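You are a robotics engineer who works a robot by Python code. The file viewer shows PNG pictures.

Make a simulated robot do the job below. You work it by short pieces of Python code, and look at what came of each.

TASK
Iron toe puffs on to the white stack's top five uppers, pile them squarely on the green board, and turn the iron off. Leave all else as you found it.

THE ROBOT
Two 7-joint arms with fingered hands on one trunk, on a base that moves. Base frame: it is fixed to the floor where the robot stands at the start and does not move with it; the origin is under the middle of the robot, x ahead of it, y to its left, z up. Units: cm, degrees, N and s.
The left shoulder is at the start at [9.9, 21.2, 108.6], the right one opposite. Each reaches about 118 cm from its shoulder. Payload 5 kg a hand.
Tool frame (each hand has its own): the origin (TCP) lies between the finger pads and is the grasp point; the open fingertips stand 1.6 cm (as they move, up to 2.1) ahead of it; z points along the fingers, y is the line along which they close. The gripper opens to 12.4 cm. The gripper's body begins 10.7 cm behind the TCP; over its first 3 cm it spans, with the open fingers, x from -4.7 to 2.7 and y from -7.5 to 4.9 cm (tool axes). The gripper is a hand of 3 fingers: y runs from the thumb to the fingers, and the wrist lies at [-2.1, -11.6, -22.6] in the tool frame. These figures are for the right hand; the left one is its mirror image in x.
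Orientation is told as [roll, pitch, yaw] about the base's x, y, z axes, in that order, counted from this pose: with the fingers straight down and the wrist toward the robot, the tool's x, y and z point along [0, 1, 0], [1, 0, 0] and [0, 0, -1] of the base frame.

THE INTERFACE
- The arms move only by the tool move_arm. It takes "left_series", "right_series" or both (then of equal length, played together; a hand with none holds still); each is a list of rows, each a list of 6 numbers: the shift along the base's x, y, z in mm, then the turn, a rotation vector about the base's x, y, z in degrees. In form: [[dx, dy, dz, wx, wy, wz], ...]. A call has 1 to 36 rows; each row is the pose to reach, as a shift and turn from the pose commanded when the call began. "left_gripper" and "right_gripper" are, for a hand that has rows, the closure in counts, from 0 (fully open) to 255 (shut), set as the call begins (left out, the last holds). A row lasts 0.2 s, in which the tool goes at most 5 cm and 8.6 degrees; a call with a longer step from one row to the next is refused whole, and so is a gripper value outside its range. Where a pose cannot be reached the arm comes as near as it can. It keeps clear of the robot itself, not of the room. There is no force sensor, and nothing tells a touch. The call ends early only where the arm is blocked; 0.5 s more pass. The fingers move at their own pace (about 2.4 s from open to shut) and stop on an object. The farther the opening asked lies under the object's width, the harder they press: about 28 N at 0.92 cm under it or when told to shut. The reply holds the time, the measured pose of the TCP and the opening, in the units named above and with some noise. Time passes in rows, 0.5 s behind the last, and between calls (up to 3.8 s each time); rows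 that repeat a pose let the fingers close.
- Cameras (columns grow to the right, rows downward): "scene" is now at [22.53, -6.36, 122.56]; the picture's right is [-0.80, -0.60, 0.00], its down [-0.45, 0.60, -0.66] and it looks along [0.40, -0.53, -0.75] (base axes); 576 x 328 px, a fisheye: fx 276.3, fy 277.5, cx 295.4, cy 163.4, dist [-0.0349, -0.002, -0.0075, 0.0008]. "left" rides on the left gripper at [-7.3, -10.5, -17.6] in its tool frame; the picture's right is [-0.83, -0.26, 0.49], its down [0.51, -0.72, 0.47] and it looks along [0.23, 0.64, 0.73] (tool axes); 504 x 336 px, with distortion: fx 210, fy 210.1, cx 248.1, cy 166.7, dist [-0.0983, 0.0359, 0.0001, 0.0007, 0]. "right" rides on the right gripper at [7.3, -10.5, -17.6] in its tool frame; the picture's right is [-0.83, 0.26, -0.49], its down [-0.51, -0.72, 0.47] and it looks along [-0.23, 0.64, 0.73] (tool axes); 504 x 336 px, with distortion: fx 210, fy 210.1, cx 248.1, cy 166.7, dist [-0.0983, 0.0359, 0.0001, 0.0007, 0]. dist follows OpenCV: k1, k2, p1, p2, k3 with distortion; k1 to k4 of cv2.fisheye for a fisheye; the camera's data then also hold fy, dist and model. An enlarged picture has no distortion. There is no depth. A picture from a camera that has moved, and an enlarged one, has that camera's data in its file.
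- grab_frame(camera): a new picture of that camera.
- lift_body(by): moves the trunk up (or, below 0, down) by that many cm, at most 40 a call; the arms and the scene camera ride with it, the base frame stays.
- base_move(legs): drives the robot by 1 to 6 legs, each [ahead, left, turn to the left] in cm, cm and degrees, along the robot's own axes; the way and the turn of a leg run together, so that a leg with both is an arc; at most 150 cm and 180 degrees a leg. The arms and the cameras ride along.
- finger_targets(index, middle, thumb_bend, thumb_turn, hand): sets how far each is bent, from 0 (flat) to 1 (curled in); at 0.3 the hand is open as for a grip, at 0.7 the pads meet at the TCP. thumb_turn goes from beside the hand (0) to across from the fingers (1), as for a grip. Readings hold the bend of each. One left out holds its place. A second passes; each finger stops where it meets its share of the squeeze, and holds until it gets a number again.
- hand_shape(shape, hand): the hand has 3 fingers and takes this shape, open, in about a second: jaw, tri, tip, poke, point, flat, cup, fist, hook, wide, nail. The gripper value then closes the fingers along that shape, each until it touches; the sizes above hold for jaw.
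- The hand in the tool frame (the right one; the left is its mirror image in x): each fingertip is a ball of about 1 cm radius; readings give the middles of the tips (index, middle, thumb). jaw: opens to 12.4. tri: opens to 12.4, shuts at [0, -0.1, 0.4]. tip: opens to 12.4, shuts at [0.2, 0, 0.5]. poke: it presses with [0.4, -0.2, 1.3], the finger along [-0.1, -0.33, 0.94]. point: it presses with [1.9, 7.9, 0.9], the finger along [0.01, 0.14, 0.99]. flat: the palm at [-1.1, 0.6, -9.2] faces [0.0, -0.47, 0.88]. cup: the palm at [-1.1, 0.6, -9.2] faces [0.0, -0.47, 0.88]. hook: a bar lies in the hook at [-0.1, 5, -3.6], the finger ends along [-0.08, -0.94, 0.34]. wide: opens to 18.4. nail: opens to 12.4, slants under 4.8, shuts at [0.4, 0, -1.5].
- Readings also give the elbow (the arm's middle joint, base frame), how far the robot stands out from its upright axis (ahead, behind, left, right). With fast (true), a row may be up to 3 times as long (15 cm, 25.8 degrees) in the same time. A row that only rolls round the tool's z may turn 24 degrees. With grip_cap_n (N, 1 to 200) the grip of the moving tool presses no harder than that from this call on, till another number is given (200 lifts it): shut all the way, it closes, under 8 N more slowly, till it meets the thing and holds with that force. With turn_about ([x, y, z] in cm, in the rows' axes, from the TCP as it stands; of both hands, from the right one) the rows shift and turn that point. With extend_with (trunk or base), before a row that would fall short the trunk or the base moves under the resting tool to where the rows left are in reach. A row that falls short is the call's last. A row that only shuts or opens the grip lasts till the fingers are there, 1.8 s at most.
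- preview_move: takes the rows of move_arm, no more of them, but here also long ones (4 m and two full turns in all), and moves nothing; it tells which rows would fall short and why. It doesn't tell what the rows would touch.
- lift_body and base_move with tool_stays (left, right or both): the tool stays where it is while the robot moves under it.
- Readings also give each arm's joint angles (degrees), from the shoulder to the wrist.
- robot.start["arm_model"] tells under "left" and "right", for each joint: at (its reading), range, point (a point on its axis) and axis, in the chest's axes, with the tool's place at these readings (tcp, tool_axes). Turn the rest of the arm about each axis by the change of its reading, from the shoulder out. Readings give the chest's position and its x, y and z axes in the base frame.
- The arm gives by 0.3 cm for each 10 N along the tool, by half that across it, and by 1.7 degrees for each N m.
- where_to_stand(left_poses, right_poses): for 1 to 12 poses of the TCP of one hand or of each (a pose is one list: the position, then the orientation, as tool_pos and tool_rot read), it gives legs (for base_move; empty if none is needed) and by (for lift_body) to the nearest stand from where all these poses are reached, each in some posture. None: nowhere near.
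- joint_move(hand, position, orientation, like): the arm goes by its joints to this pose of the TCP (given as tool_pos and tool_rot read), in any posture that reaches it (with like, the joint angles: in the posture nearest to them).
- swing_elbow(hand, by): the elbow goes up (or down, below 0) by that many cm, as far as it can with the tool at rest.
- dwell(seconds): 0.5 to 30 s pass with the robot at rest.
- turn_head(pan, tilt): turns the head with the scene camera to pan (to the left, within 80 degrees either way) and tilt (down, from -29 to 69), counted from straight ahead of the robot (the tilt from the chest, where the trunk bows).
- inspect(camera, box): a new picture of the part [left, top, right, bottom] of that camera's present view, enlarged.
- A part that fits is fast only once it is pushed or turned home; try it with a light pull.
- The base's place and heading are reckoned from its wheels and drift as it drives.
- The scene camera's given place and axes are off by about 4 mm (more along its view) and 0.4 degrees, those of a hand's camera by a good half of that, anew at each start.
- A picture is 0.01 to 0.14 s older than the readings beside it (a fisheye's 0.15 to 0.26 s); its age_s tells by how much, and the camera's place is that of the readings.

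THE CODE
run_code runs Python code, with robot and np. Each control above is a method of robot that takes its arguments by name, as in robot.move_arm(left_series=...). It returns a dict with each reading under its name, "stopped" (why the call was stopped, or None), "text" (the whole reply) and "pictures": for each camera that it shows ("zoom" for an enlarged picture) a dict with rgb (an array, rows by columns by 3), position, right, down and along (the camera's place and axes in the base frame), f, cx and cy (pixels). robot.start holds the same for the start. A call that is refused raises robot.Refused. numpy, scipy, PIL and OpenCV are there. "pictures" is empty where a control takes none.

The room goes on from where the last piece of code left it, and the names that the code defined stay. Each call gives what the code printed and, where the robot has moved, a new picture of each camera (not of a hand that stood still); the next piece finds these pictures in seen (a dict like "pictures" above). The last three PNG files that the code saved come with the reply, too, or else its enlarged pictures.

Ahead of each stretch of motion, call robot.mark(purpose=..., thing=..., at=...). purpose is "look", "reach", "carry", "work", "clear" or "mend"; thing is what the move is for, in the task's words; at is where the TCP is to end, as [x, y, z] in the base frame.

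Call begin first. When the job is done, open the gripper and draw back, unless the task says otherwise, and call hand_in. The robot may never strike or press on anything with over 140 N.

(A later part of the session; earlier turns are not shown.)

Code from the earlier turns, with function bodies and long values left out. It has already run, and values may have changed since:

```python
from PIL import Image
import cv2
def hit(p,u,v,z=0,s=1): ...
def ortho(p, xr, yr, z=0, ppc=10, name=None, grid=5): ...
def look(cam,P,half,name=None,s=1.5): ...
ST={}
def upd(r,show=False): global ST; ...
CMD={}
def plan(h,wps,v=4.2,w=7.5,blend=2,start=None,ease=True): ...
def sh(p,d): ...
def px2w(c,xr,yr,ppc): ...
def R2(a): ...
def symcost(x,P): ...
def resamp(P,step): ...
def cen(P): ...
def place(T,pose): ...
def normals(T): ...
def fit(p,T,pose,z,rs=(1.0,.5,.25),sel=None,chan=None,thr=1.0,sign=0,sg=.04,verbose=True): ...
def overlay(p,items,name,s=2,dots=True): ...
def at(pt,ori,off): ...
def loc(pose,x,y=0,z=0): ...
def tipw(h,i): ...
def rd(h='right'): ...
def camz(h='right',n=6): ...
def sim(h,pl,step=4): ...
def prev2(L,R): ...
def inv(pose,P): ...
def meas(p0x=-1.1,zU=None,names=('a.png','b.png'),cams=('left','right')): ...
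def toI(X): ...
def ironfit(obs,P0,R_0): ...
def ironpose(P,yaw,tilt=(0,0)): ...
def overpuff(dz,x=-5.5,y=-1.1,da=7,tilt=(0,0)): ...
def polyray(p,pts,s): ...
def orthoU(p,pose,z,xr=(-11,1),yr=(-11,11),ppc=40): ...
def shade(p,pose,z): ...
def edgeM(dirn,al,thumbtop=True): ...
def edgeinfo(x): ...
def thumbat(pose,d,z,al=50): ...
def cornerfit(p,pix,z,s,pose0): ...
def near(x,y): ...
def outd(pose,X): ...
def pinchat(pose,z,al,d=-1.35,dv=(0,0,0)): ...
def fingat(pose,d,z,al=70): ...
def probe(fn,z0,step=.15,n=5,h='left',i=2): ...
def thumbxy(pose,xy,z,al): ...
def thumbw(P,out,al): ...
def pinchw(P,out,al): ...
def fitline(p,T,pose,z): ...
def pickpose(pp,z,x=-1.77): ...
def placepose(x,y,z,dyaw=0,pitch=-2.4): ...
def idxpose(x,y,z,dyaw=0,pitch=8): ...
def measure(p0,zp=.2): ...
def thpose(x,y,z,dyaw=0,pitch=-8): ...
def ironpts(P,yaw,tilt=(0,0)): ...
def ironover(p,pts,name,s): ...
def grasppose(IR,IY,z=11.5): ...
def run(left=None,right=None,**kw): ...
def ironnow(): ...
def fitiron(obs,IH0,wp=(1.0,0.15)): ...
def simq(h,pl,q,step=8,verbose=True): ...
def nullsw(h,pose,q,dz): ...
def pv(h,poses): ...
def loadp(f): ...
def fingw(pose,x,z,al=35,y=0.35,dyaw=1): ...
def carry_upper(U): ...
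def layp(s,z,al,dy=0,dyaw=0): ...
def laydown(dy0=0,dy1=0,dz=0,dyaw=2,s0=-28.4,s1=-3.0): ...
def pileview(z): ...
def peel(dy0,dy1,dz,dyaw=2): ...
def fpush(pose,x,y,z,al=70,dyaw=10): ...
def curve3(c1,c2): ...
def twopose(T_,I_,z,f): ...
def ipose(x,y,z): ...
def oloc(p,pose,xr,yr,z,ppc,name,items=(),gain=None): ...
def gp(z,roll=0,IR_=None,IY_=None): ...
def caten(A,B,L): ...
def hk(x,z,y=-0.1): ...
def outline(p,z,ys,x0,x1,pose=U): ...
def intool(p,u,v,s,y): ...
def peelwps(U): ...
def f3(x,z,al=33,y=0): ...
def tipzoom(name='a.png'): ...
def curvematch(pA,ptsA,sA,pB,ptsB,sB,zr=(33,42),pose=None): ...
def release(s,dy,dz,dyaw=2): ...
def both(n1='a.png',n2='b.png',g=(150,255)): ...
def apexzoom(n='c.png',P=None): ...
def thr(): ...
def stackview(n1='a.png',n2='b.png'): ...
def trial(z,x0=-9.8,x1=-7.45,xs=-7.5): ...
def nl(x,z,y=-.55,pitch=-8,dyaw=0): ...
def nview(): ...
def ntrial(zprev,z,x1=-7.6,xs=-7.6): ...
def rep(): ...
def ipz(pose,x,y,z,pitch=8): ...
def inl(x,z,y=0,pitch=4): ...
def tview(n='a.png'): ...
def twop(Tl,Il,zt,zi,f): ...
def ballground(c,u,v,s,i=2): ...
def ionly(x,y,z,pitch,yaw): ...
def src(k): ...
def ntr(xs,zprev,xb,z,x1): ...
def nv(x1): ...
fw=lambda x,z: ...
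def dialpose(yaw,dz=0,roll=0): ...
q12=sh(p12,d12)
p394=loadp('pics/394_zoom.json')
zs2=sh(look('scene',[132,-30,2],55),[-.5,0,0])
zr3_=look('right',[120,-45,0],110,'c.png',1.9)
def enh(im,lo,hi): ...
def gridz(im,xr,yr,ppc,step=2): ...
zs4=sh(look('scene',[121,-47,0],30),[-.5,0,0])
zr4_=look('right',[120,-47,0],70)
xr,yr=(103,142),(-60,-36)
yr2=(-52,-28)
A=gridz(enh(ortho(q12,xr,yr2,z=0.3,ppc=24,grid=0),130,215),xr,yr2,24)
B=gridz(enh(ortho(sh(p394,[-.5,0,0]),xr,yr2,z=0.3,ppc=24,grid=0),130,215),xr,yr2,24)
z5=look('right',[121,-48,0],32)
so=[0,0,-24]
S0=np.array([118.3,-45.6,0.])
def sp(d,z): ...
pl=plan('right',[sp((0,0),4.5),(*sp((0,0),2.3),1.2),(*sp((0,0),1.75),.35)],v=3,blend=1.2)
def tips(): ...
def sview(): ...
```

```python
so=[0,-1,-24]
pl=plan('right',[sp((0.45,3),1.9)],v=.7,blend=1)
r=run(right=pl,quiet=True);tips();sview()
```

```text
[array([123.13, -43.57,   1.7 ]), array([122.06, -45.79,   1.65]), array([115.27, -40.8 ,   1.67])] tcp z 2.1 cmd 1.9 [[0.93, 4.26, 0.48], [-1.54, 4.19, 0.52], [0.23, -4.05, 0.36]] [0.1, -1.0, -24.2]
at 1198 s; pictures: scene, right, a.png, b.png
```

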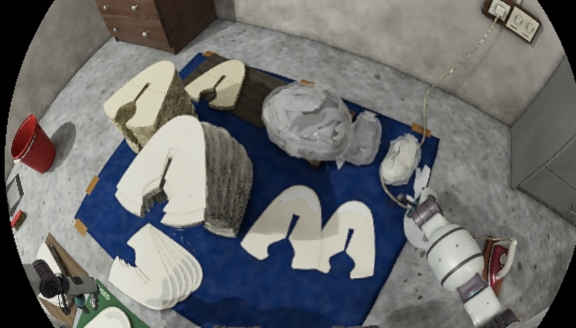

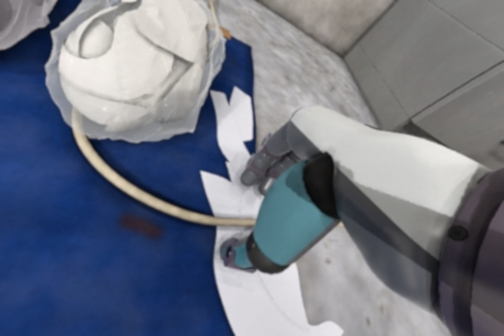

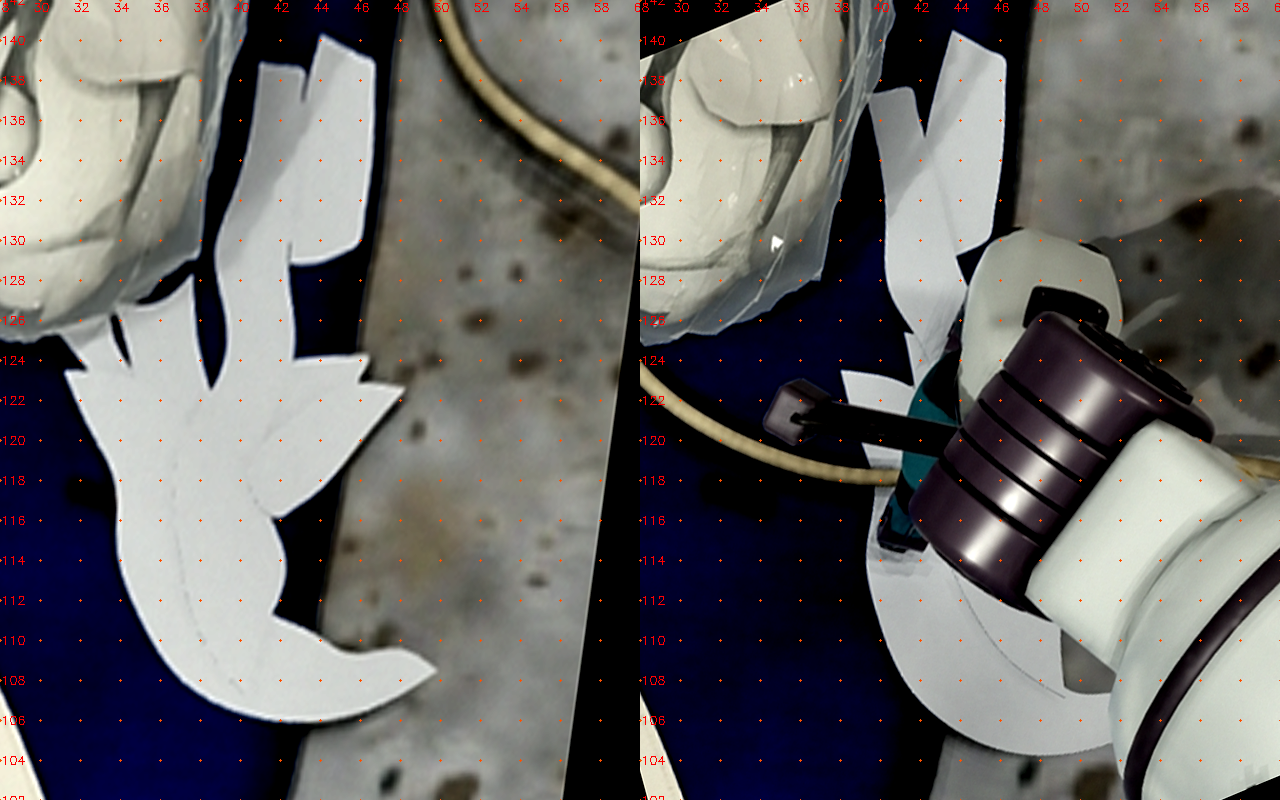

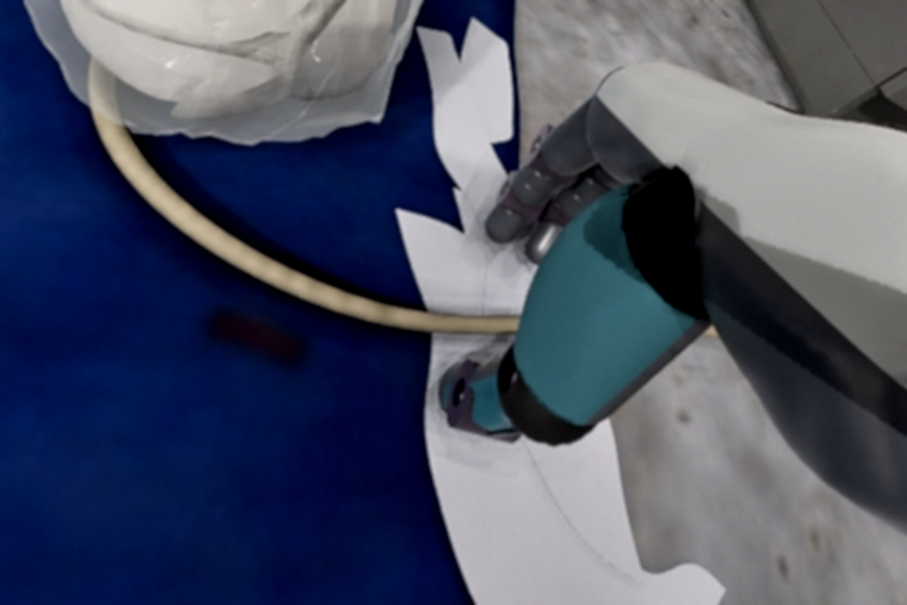

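```python
z=look('right',np.array(ST['right_tool_pos'])+[0,2,-1],130)
c_now=hit(z,396,208,.6,1.8);t_now=hit(z,724,594,.3,1.8);print(c_now,t_now,np.linalg.norm(c_now-t_now))
c_o=np.array([123.5,-31.3]);t_o=np.array([108.55,-49.8])
def rigid(A_,B_):
    A_=np.array(A_)[:,:2];B_=np.array(B_)[:,:2];a0=A_-A_.mean(0);b0=B_-B_.mean(0)
    ang=np.degrees(np.arctan2((a0[:,0]*b0[:,1]-a0[:,1]*b0[:,0]).sum(),(a0*b0).sum()))
    return ang,(lambda p:B_.mean(0)+R2(ang)@(np.array(p)[:2]-A_.mean(0)))
ang,fT=rigid([c_now,t_now],[c_o,t_o]);print(ang,fT([117.45,-41.5]),fT([121.7,-43.1]),fT([113.4,-41.3]))
xr,yr=(104,132),(-56,-32)
Image.fromarray(gridz(enh(ortho(z,xr,yr,z=0.5,ppc=30,grid=0),120,240),xr,yr,30,1)).save('a.png')
```

```text
[123.32 -37.9    0.6 ] [105.71 -53.82   0.3 ] 23.746238853831073
8.939677848236123 [118.25 -35.79] [122.69 -36.71] [114.21 -36.22]
at 1198 s; pictures: a.png
```

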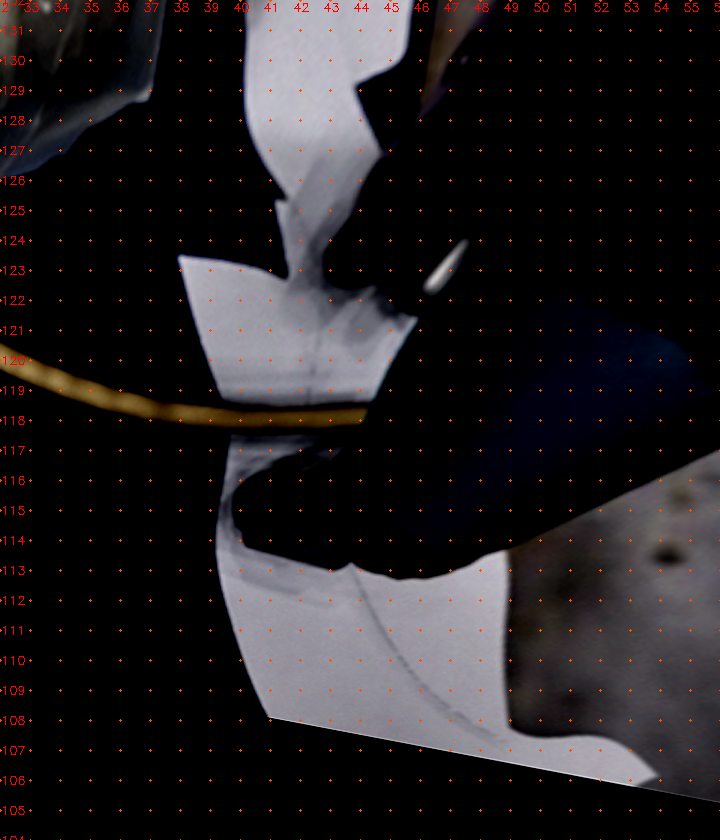

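```python
P0,M0=CMD['right']
A0=np.array([117.5,-41.3,0]);o0=[0,-1,0]
pl=plan('right',[(P0+[0,0,1.3],M0,.8),(A0+[0,0,3.2],o0),(A0+[0,0,2.45],o0,.6),(A0+[0,0,1.98],o0,.3)],v=1.5,w=7,blend=1)
pl2=plan('right',[(A0+[.3,4.8,2.0],[0,-1,7])],v=.7,blend=1,start=pl[-1]);assert pv('right',pl+pl2)[0]
r=run(right=pl,quiet=True);tips()
z=look('right',np.array(ST['right_tool_pos'])+[0,2,-1],130);Image.fromarray(enh(z['rgb'],30,250)).resize((907,605),Image.LANCZOS).save('c.png')
r=run(right=pl2,quiet=True);tips();sview()
```

```text
[array([121.53, -40.24,   1.95]), array([121.52, -42.47,   1.88]), array([112.91, -41.03,   1.67])] tcp z 2.2 cmd 1.98 [[0.83, 4.09, 0.31], [-1.4, 4.09, 0.37], [-0.01, -4.53, 0.47]] [0.2, -0.8, -0.3]
[array([121.84, -35.22,   2.07]), array([122.31, -37.49,   1.87]), array([113.75, -37.06,   1.82])] tcp z 2.31 cmd 2.0 [[0.83, 4.09, 0.31], [-1.48, 4.27, 0.53], [-0.01, -4.17, 0.41]] [-0.3, -1.1, 7.0]
at 1202 s; pictures: scene, right, c.png, a.png, b.png
```

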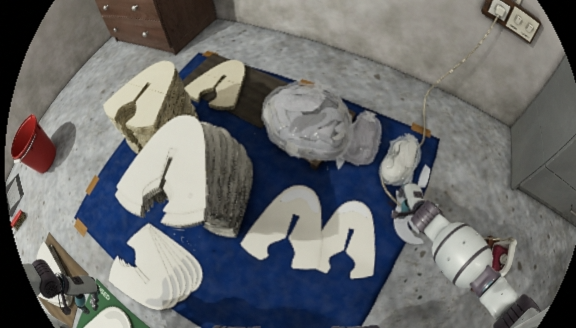

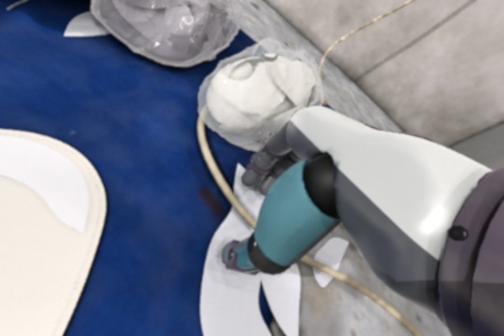

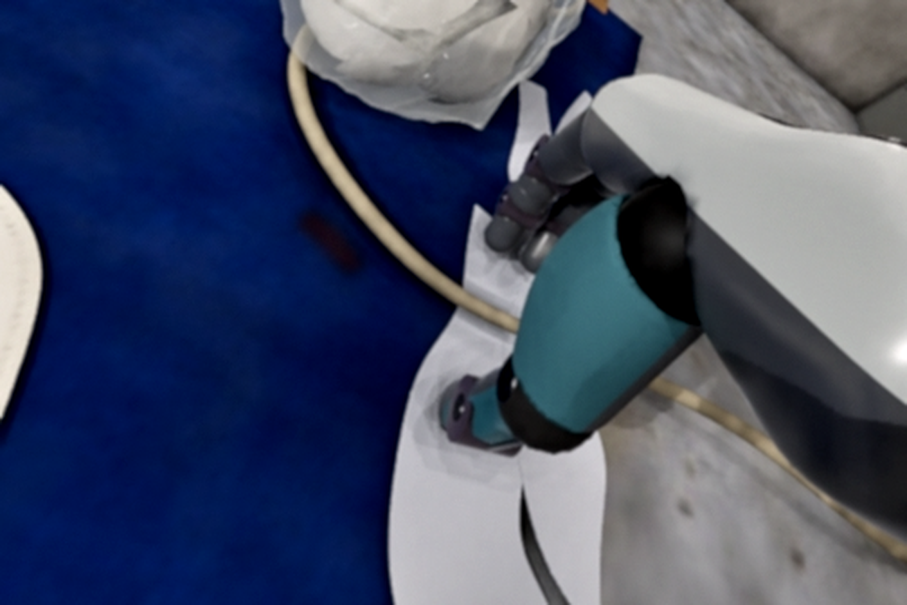

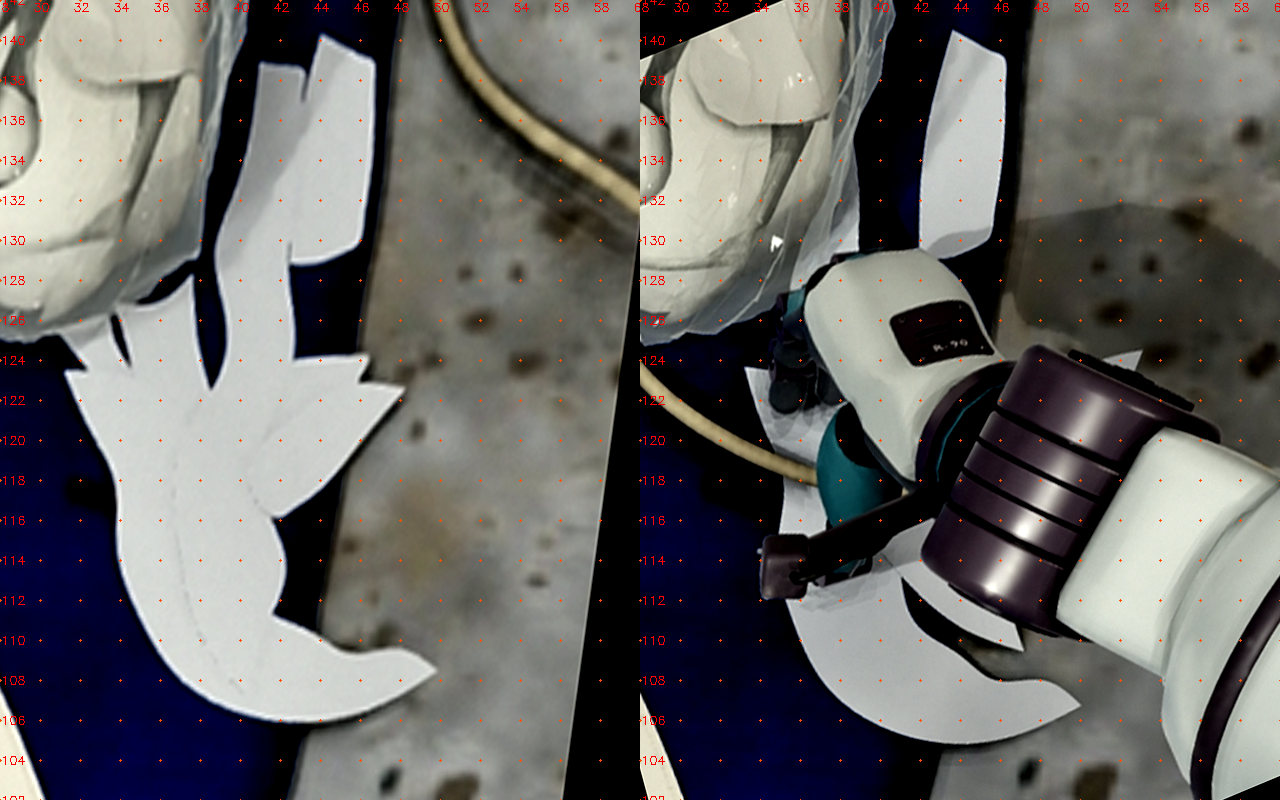

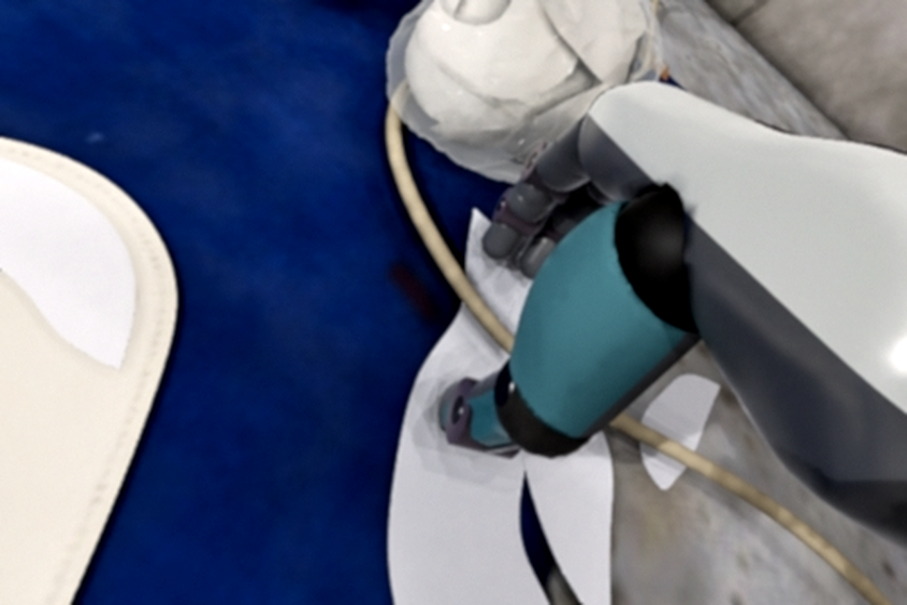

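```python
P0,M0=CMD['right']
pl=plan('right',[(P0+[-.3,-.3,2.5],M0,1.0),([117.5,-52,8],[0,0,0])],v=3,blend=1.5);assert pv('right',pl)[0]
r=run(right=pl,quiet=True);tips();sview()
z=look('right',[121,-42,0],105);xr,yr=(104,138),(-56,-28)
Image.fromarray(gridz(enh(ortho(z,xr,yr,z=0.5,ppc=28,grid=0),100,240),xr,yr,28,2)).save('c.png')
```

```text
[array([121.57, -51.  ,   7.43]), array([121.71, -53.42,   7.24]), array([113.16, -51.72,   7.32])] tcp z 7.71 cmd 8.0 [[0.83, 4.09, 0.31], [-1.59, 4.23, 0.49], [0.08, -4.32, 0.36]] [0.3, -0.4, -0.2]
at 1205 s; pictures: scene, right, a.png, b.png, c.png
```

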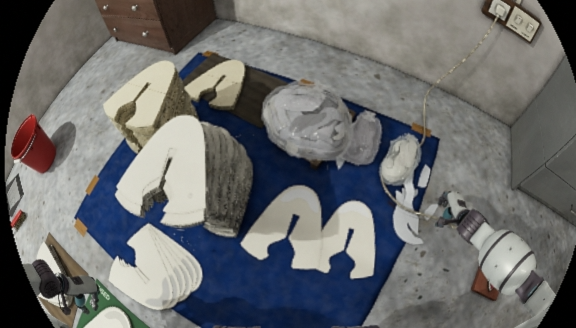

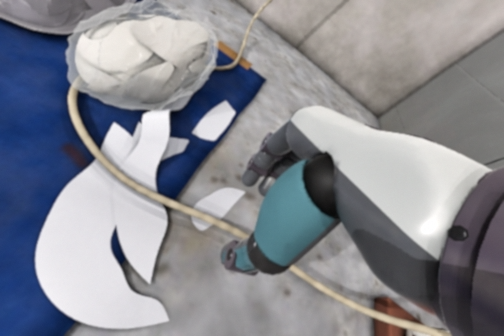

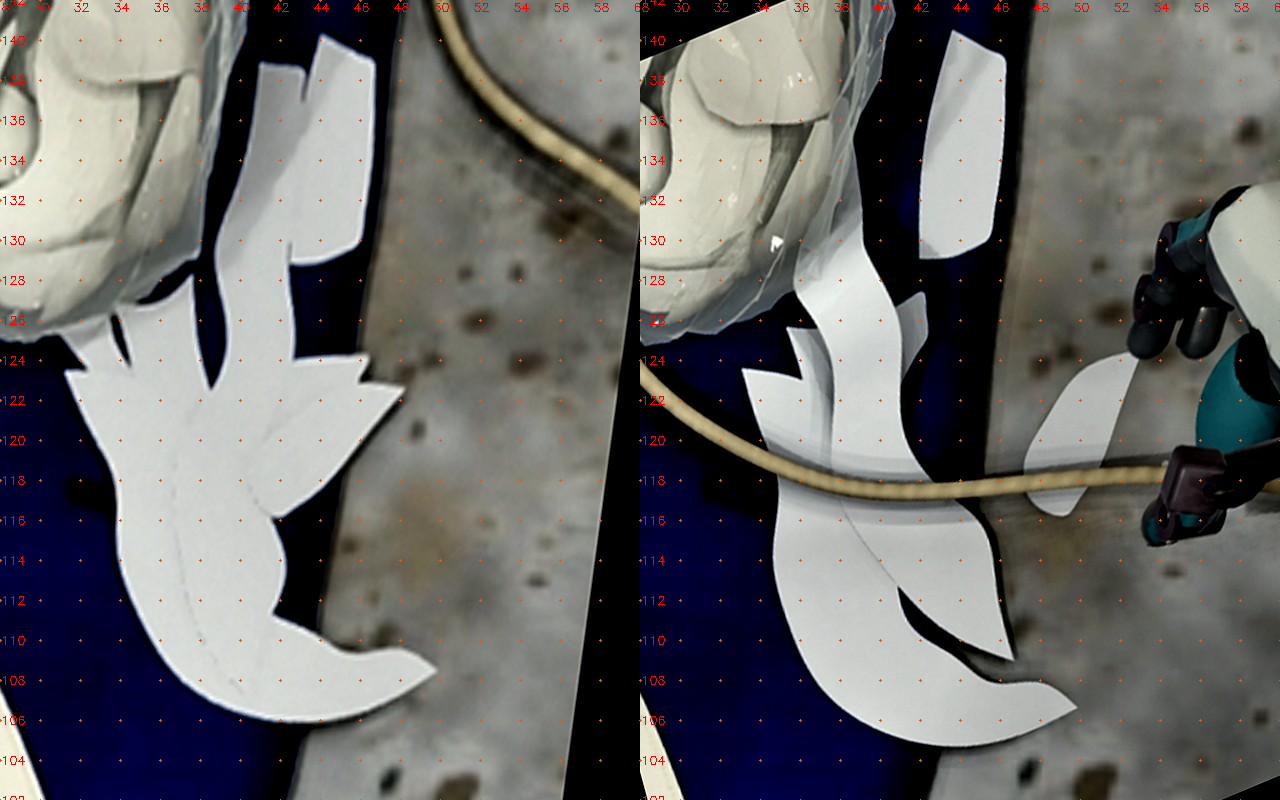

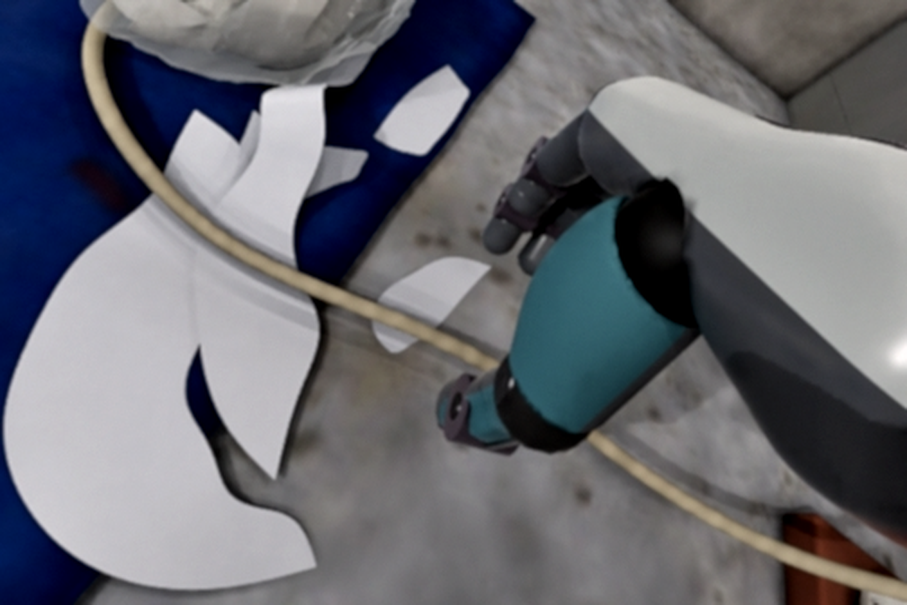

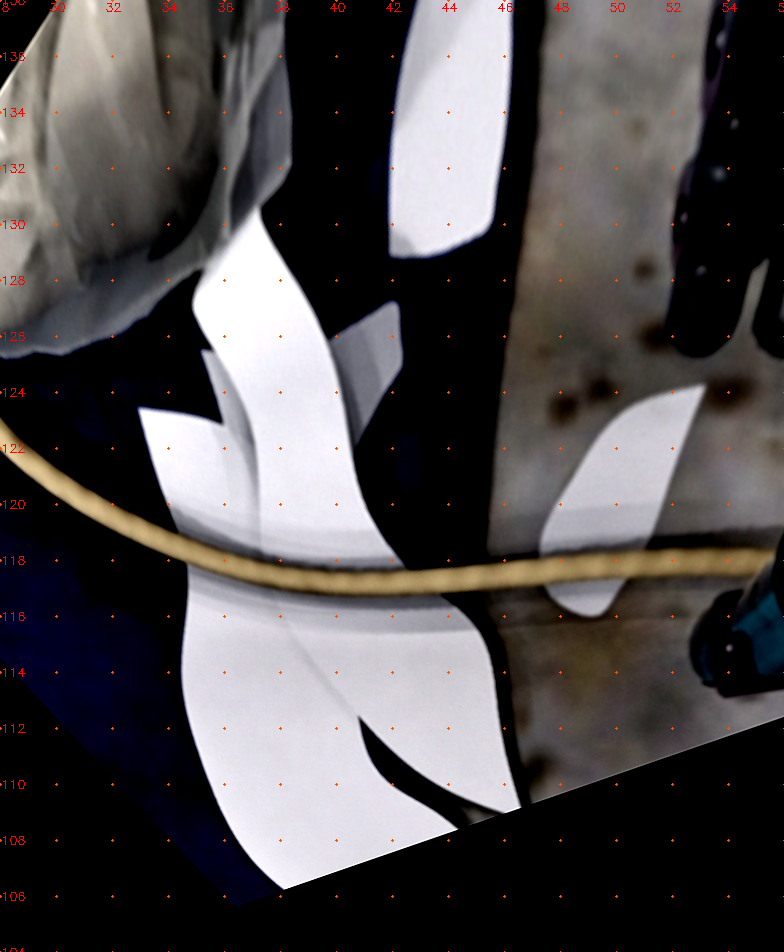

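```python
IT=np.array([0.85,4.15,0.4])
def fp(X,Y,z,yaw,roll=0,pitch=22): return at([X,Y,z],[roll,pitch,yaw],IT)
angS,fS=rigid([(109,-46.6),(127,-35)],[(107.4,-40.3),(129,-38.9)]);e_=fS([113.8,-42.0]);print(angS,e_)
w1=[fp(125,-42.5,4.5,0,-14),(*fp(125.3,-41.3,2.4,0,-14),1.0),(*fp(125.3,-41.3,1.5,0,-14),.4)]
pl1=plan('right',w1,v=2.6,w=6,blend=1)
pl2=plan('right',[fp(122.8,-44.5,1.5,-20,-14)],v=.7,w=4,blend=1,start=pl1[-1])
pl3=plan('right',[(*fp(122.6,-44.4,4.6,-18,-10),1.2),fp(114.5,-42.2,4.6,-10),(*fp(113.8,-42.0,2.5,-10),1.0)],v=2.6,w=6,blend=1,start=pl2[-1])
ok,rr=pv('right',pl1+pl2+pl3+plan('right',[fp(e_[0],e_[1],1.6,-10+angS)],start=pl3[-1]));print(ok,rr['text'][:200]);assert ok
r=run(right=pl1,quiet=True);tips()
r=run(right=pl2,quiet=True);tips()
r=run(right=pl3,quiet=True);tips();sview()
z=look('right',[119,-41,0],125);xr,yr=(104,134),(-56,-28)
Image.fromarray(gridz(enh(ortho(z,xr,yr,z=0.5,ppc=28,grid=0),100,240),xr,yr,28,2)).save('c.png')
```

```text
-29.091103115488767 [113.95 -38.61]
True every row is in reach
right fingertips at the last pose, as now bent (base frame): [[113.7, -38.5, 1.4], [112.2, -40.4, 1.2], [107.2, -34.1, 4.5]]
[array([125.09, -41.16,   1.69]), array([125.61, -43.45,   2.12]), array([117.59, -41.88,   4.89])] tcp z 3.75 cmd 3.61 [[0.78, 3.91, 0.53], [-1.59, 4.23, 0.49], [0.01, -4.24, 0.43]] [-13.5, 21.2, 0.0]
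[array([123.23, -44.05,   1.75]), array([122.64, -46.42,   2.26]), array([115.61, -42.24,   4.96])] tcp z 3.86 cmd 3.61 [[0.91, 4.18, 0.48], [-1.59, 4.23, 0.49], [0.01, -4.24, 0.43]] [-13.2, 20.7, -19.7]
[array([113.44, -41.75,   2.09]), array([113.04, -44.22,   2.06]), array([105.47, -41.22,   5.32])] tcp z 4.09 cmd 4.43 [[0.91, 4.18, 0.48], [-1.59, 4.23, 0.49], [0.04, -4.4, 0.44]] [0.1, 21.9, -10.1]
at 1212 s; pictures: scene, right, a.png, b.png, c.png
```

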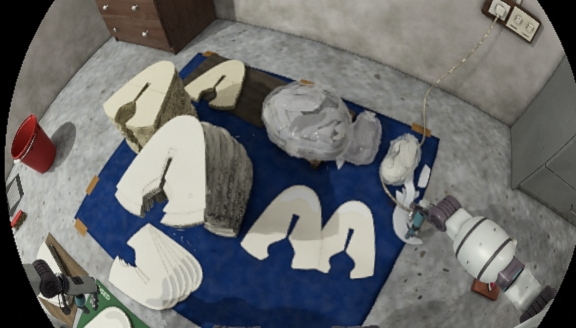

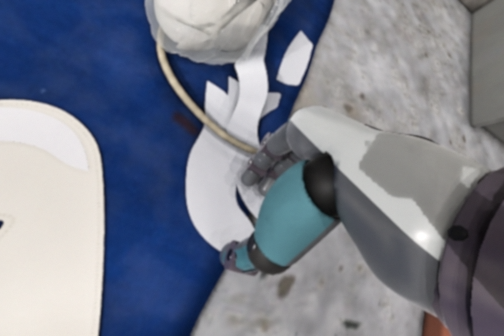

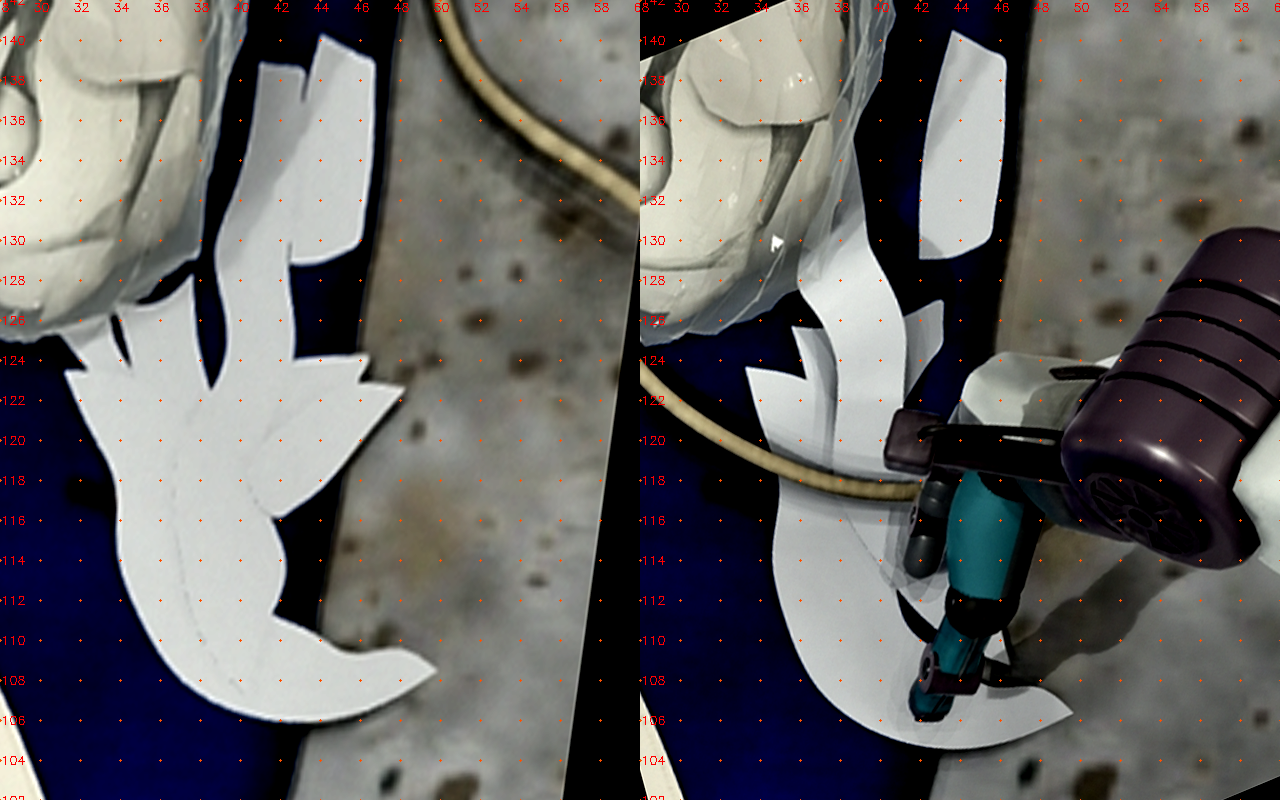

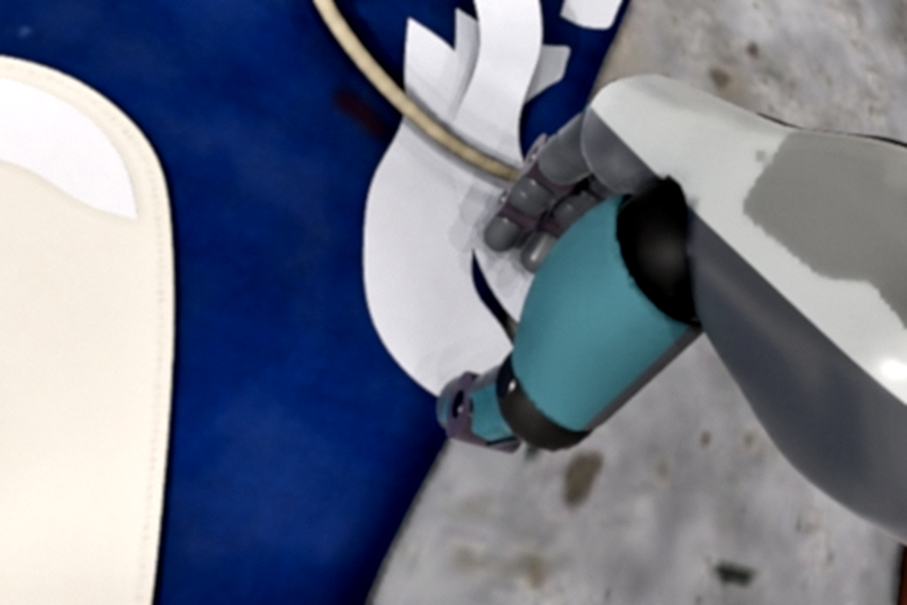

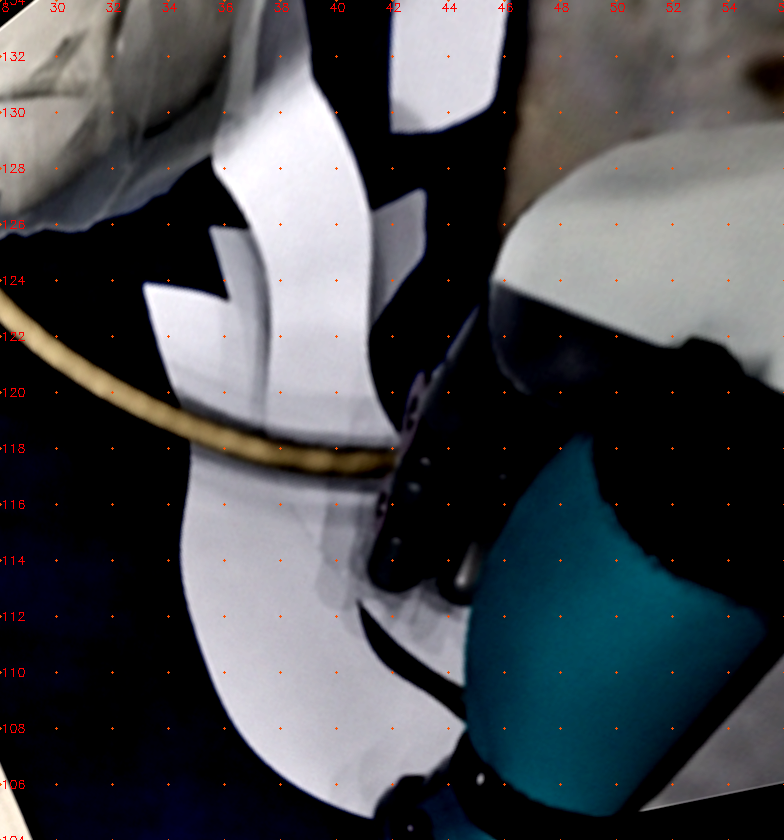

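```python
pl1=plan('right',[(*fp(113.9,-42.3,1.55,-10),.4)],v=.5,blend=.5)
pl2=plan('right',[fp(e_[0],e_[1]-.3,1.65,-10+angS+3)],v=.6,w=4,blend=1,start=pl1[-1])
r=run(right=pl1,quiet=True);tips()
r=run(right=pl2,quiet=True);tips();sview()
z=look('right',[119,-41,0],125);xr,yr=(104,134),(-56,-28)
Image.fromarray(gridz(enh(ortho(z,xr,yr,z=0.5,ppc=28,grid=0),100,240),xr,yr,28,2)).save('c.png')
```

```text
[array([113.62, -41.97,   1.64]), array([113.45, -44.5 ,   1.54]), array([105.85, -41.49,   4.74])] tcp z 3.54 cmd 3.48 [[0.93, 3.93, 0.5], [-1.59, 4.23, 0.49], [0.04, -4.4, 0.44]] [0.2, 21.4, -10.1]
[array([114.29, -39.13,   1.63]), array([112.73, -41.09,   1.65]), array([107.2 , -35.04,   4.79])] tcp z 3.63 cmd 3.58 [[0.91, 4.33, 0.49], [-1.59, 4.23, 0.49], [0.04, -4.4, 0.44]] [0.4, 20.9, -36.1]
at 1216 s; pictures: scene, right, a.png, b.png, c.png
```

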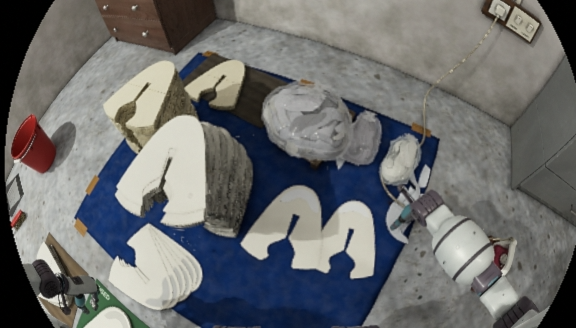

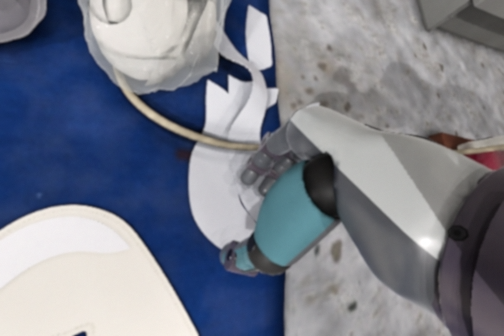

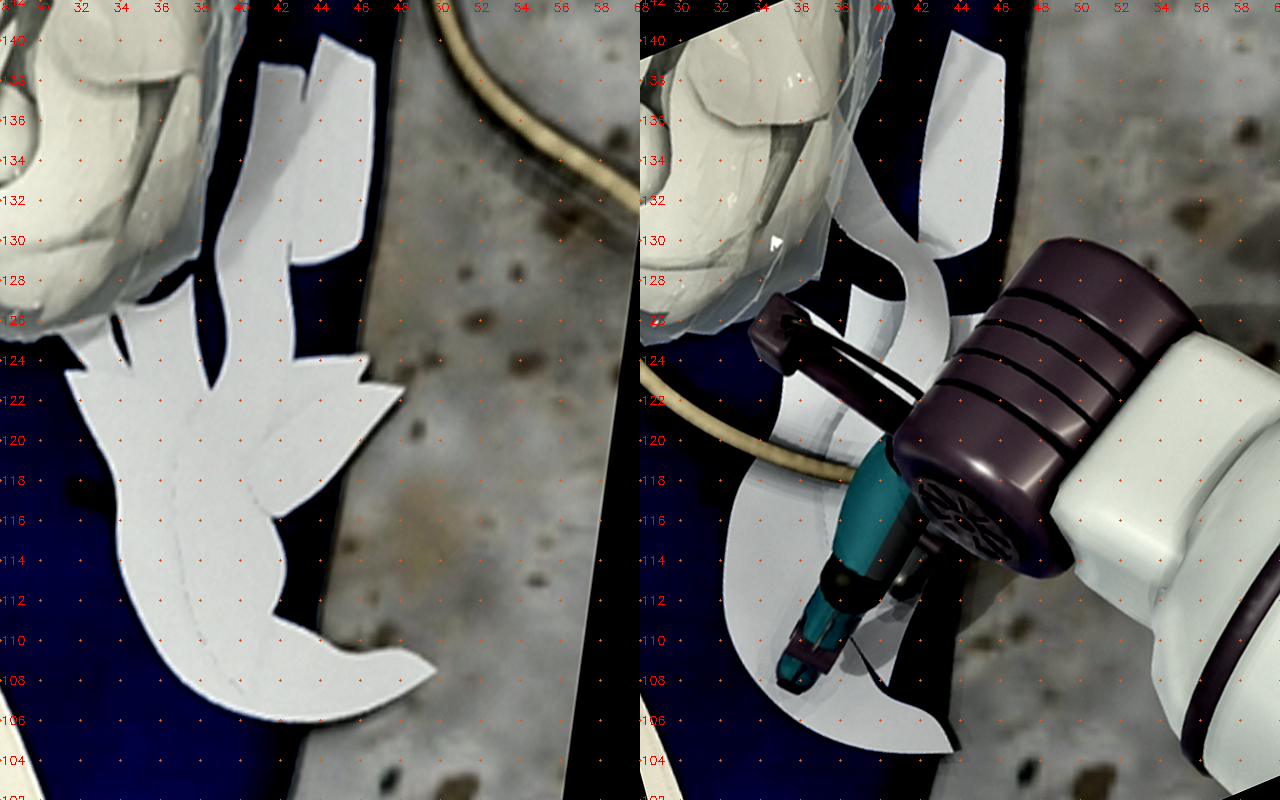

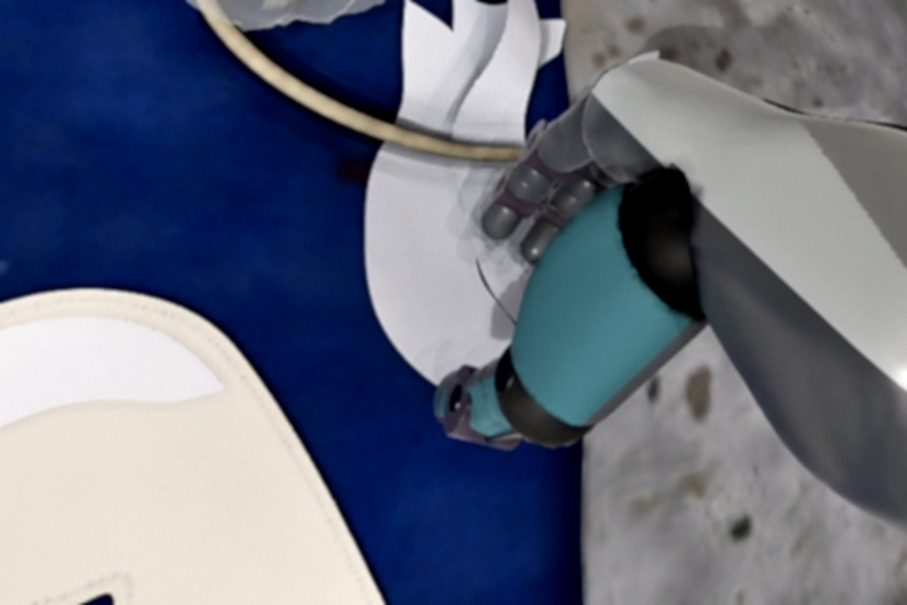

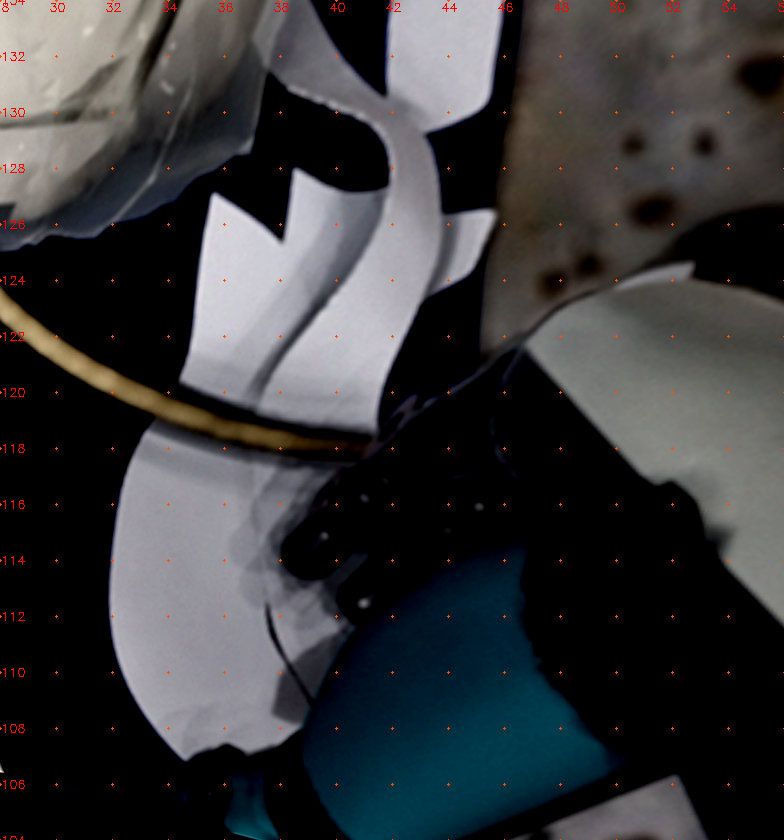

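```python
f=.38
pl=plan('right',[fp(113.9+f*(e_[0]-113.9),-42.3+f*(e_[1]-.3+42.3),1.6,-10+f*(angS+3))],v=.6,w=4,blend=1)
r=run(right=pl,quiet=True);tips()
pl=plan('right',[(*fp(113.9,-41.2,4.6,-18),1.0),fp(120,-49,5.0,12,pitch=22)],v=3,w=7,blend=1.2);assert pv('right',pl)[0]
r=run(right=pl,quiet=True);tips();sview()
z=look('right',[121,-43,0],125);xr,yr=(104,136),(-56,-28)
Image.fromarray(gridz(enh(ortho(z,xr,yr,z=0.5,ppc=28,grid=0),100,240),xr,yr,28,2)).save('c.png')
```

```text
[array([113.69, -40.86,   1.53]), array([112.99, -43.16,   1.46]), array([106.03, -38.86,   4.63])] tcp z 3.45 cmd 3.53 [[0.81, 4.07, 0.48], [-1.59, 4.23, 0.49], [0.04, -4.4, 0.44]] [0.2, 21.2, -20.2]
[array([120.02, -48.84,   4.59]), array([120.52, -51.2 ,   4.57]), array([112.36, -51.22,   7.83])] tcp z 6.6 cmd 6.93 [[0.82, 4.21, 0.47], [-1.59, 4.23, 0.49], [0.04, -4.4, 0.44]] [0.0, 21.9, 11.7]
at 1220 s; pictures: scene, right, a.png, b.png, c.png
```

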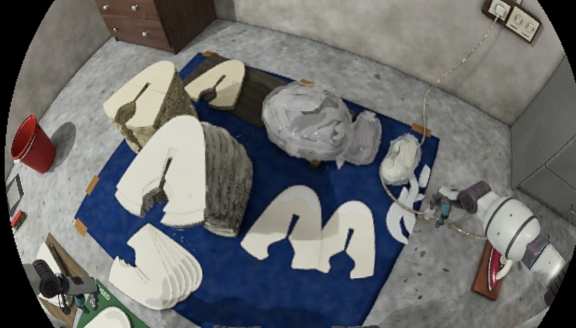

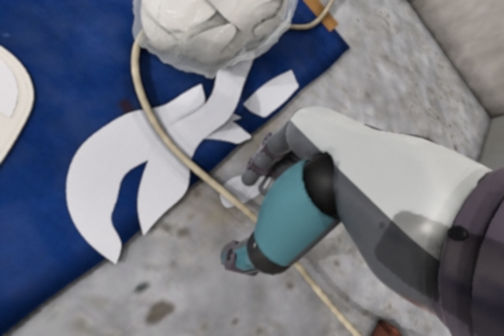

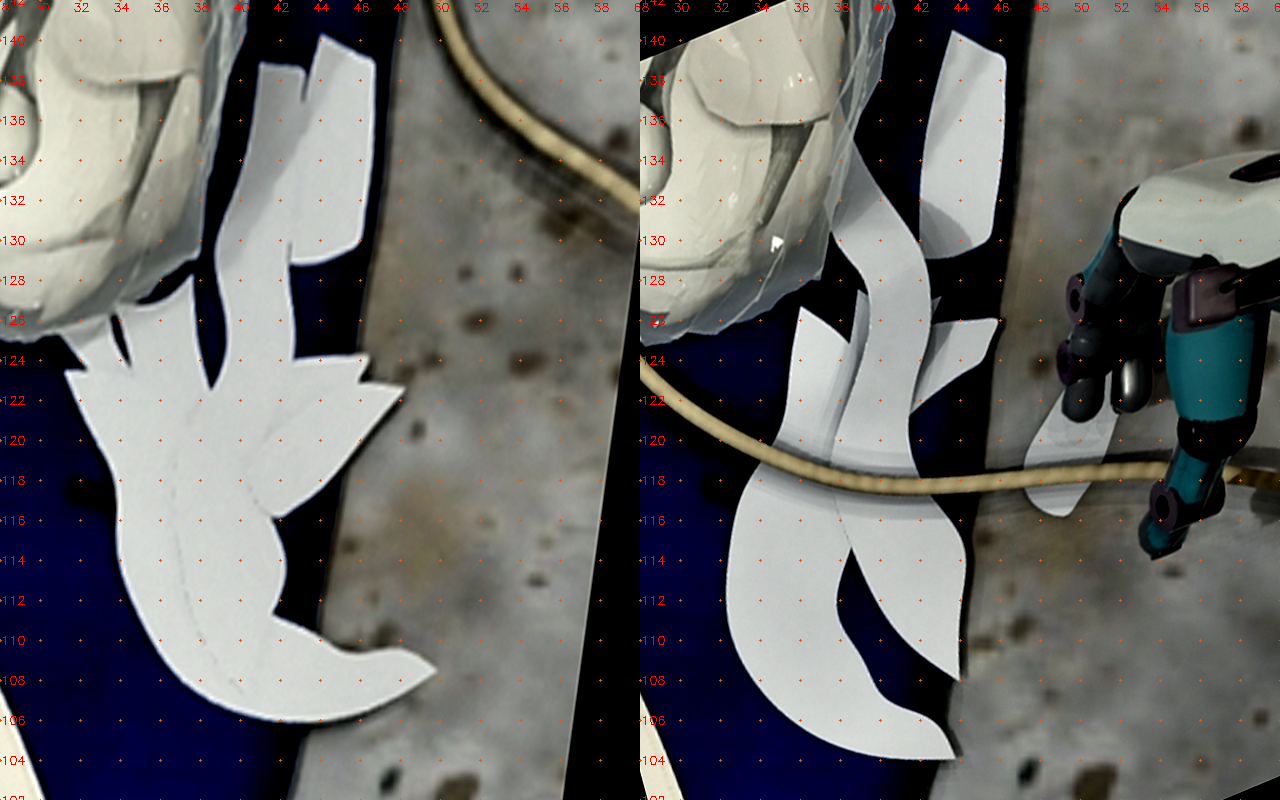

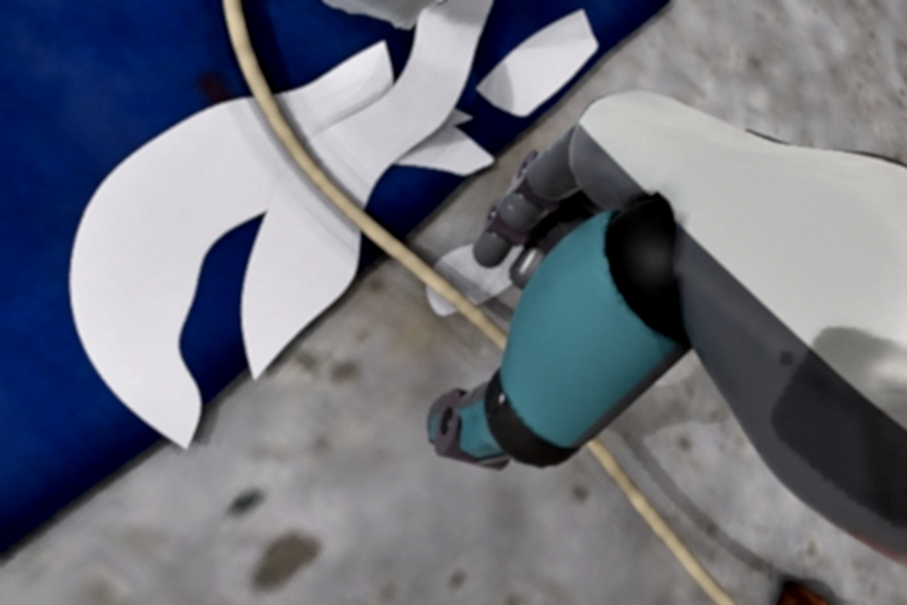

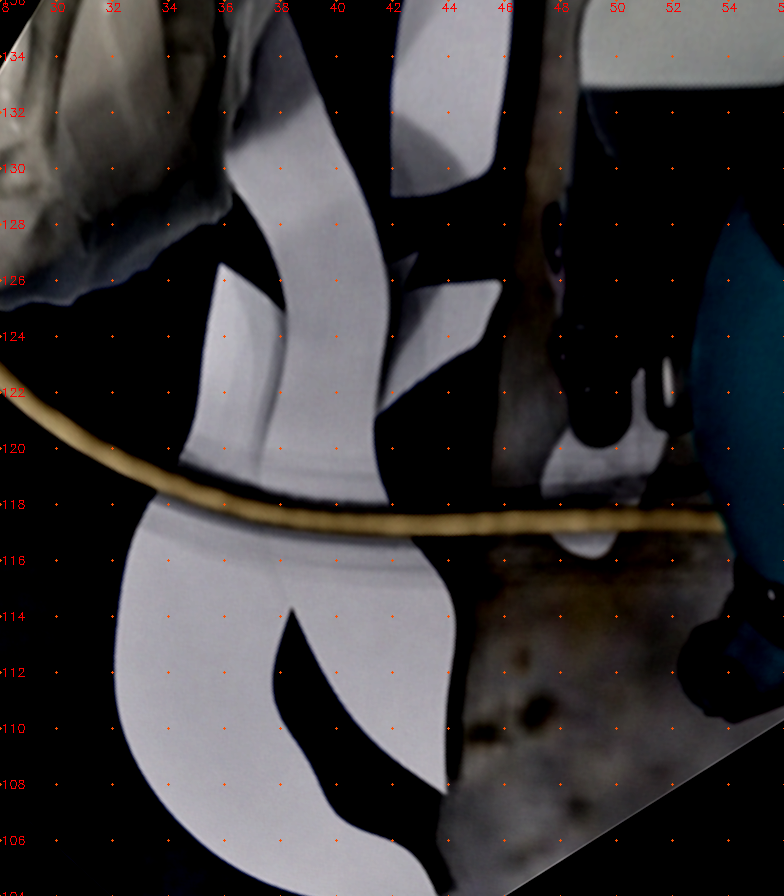

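```python
pl1=plan('right',[fp(120.5,-49.3,2.4,42),(*fp(120.5,-49.3,1.05,42),.5)],v=1.6,w=7,blend=1)
pl2=plan('right',[fp(120.4,-47.0,1.05,30)],v=.5,w=4,blend=1,start=pl1[-1]);assert pv('right',pl1+pl2)[0]
r=run(right=pl1,quiet=True);tips()
r=run(right=pl2,quiet=True);tips();sview()
z=look('right',[119,-46,0.4],55);Image.fromarray(enh(z['rgb'],30,250)).resize((907,605),Image.LANCZOS).save('c.png')
```

```text
[array([120.65, -49.12,   1.1 ]), array([122.3 , -50.83,   1.02]), array([115.31, -54.85,   4.08])] tcp z 2.9 cmd 2.98 [[0.78, 3.95, 0.4], [-1.6, 4.07, 0.44], [0.04, -4.4, 0.44]] [0.0, 21.2, 41.6]
[array([120.54, -47.21,   1.  ]), array([121.71, -49.27,   0.96]), array([114.  , -51.78,   4.16])] tcp z 2.99 cmd 2.98 [[0.79, 4.15, 0.53], [-1.58, 4.16, 0.58], [0.04, -4.4, 0.44]] [-0.2, 21.1, 29.6]
at 1223 s; pictures: scene, right, a.png, b.png, c.png
```

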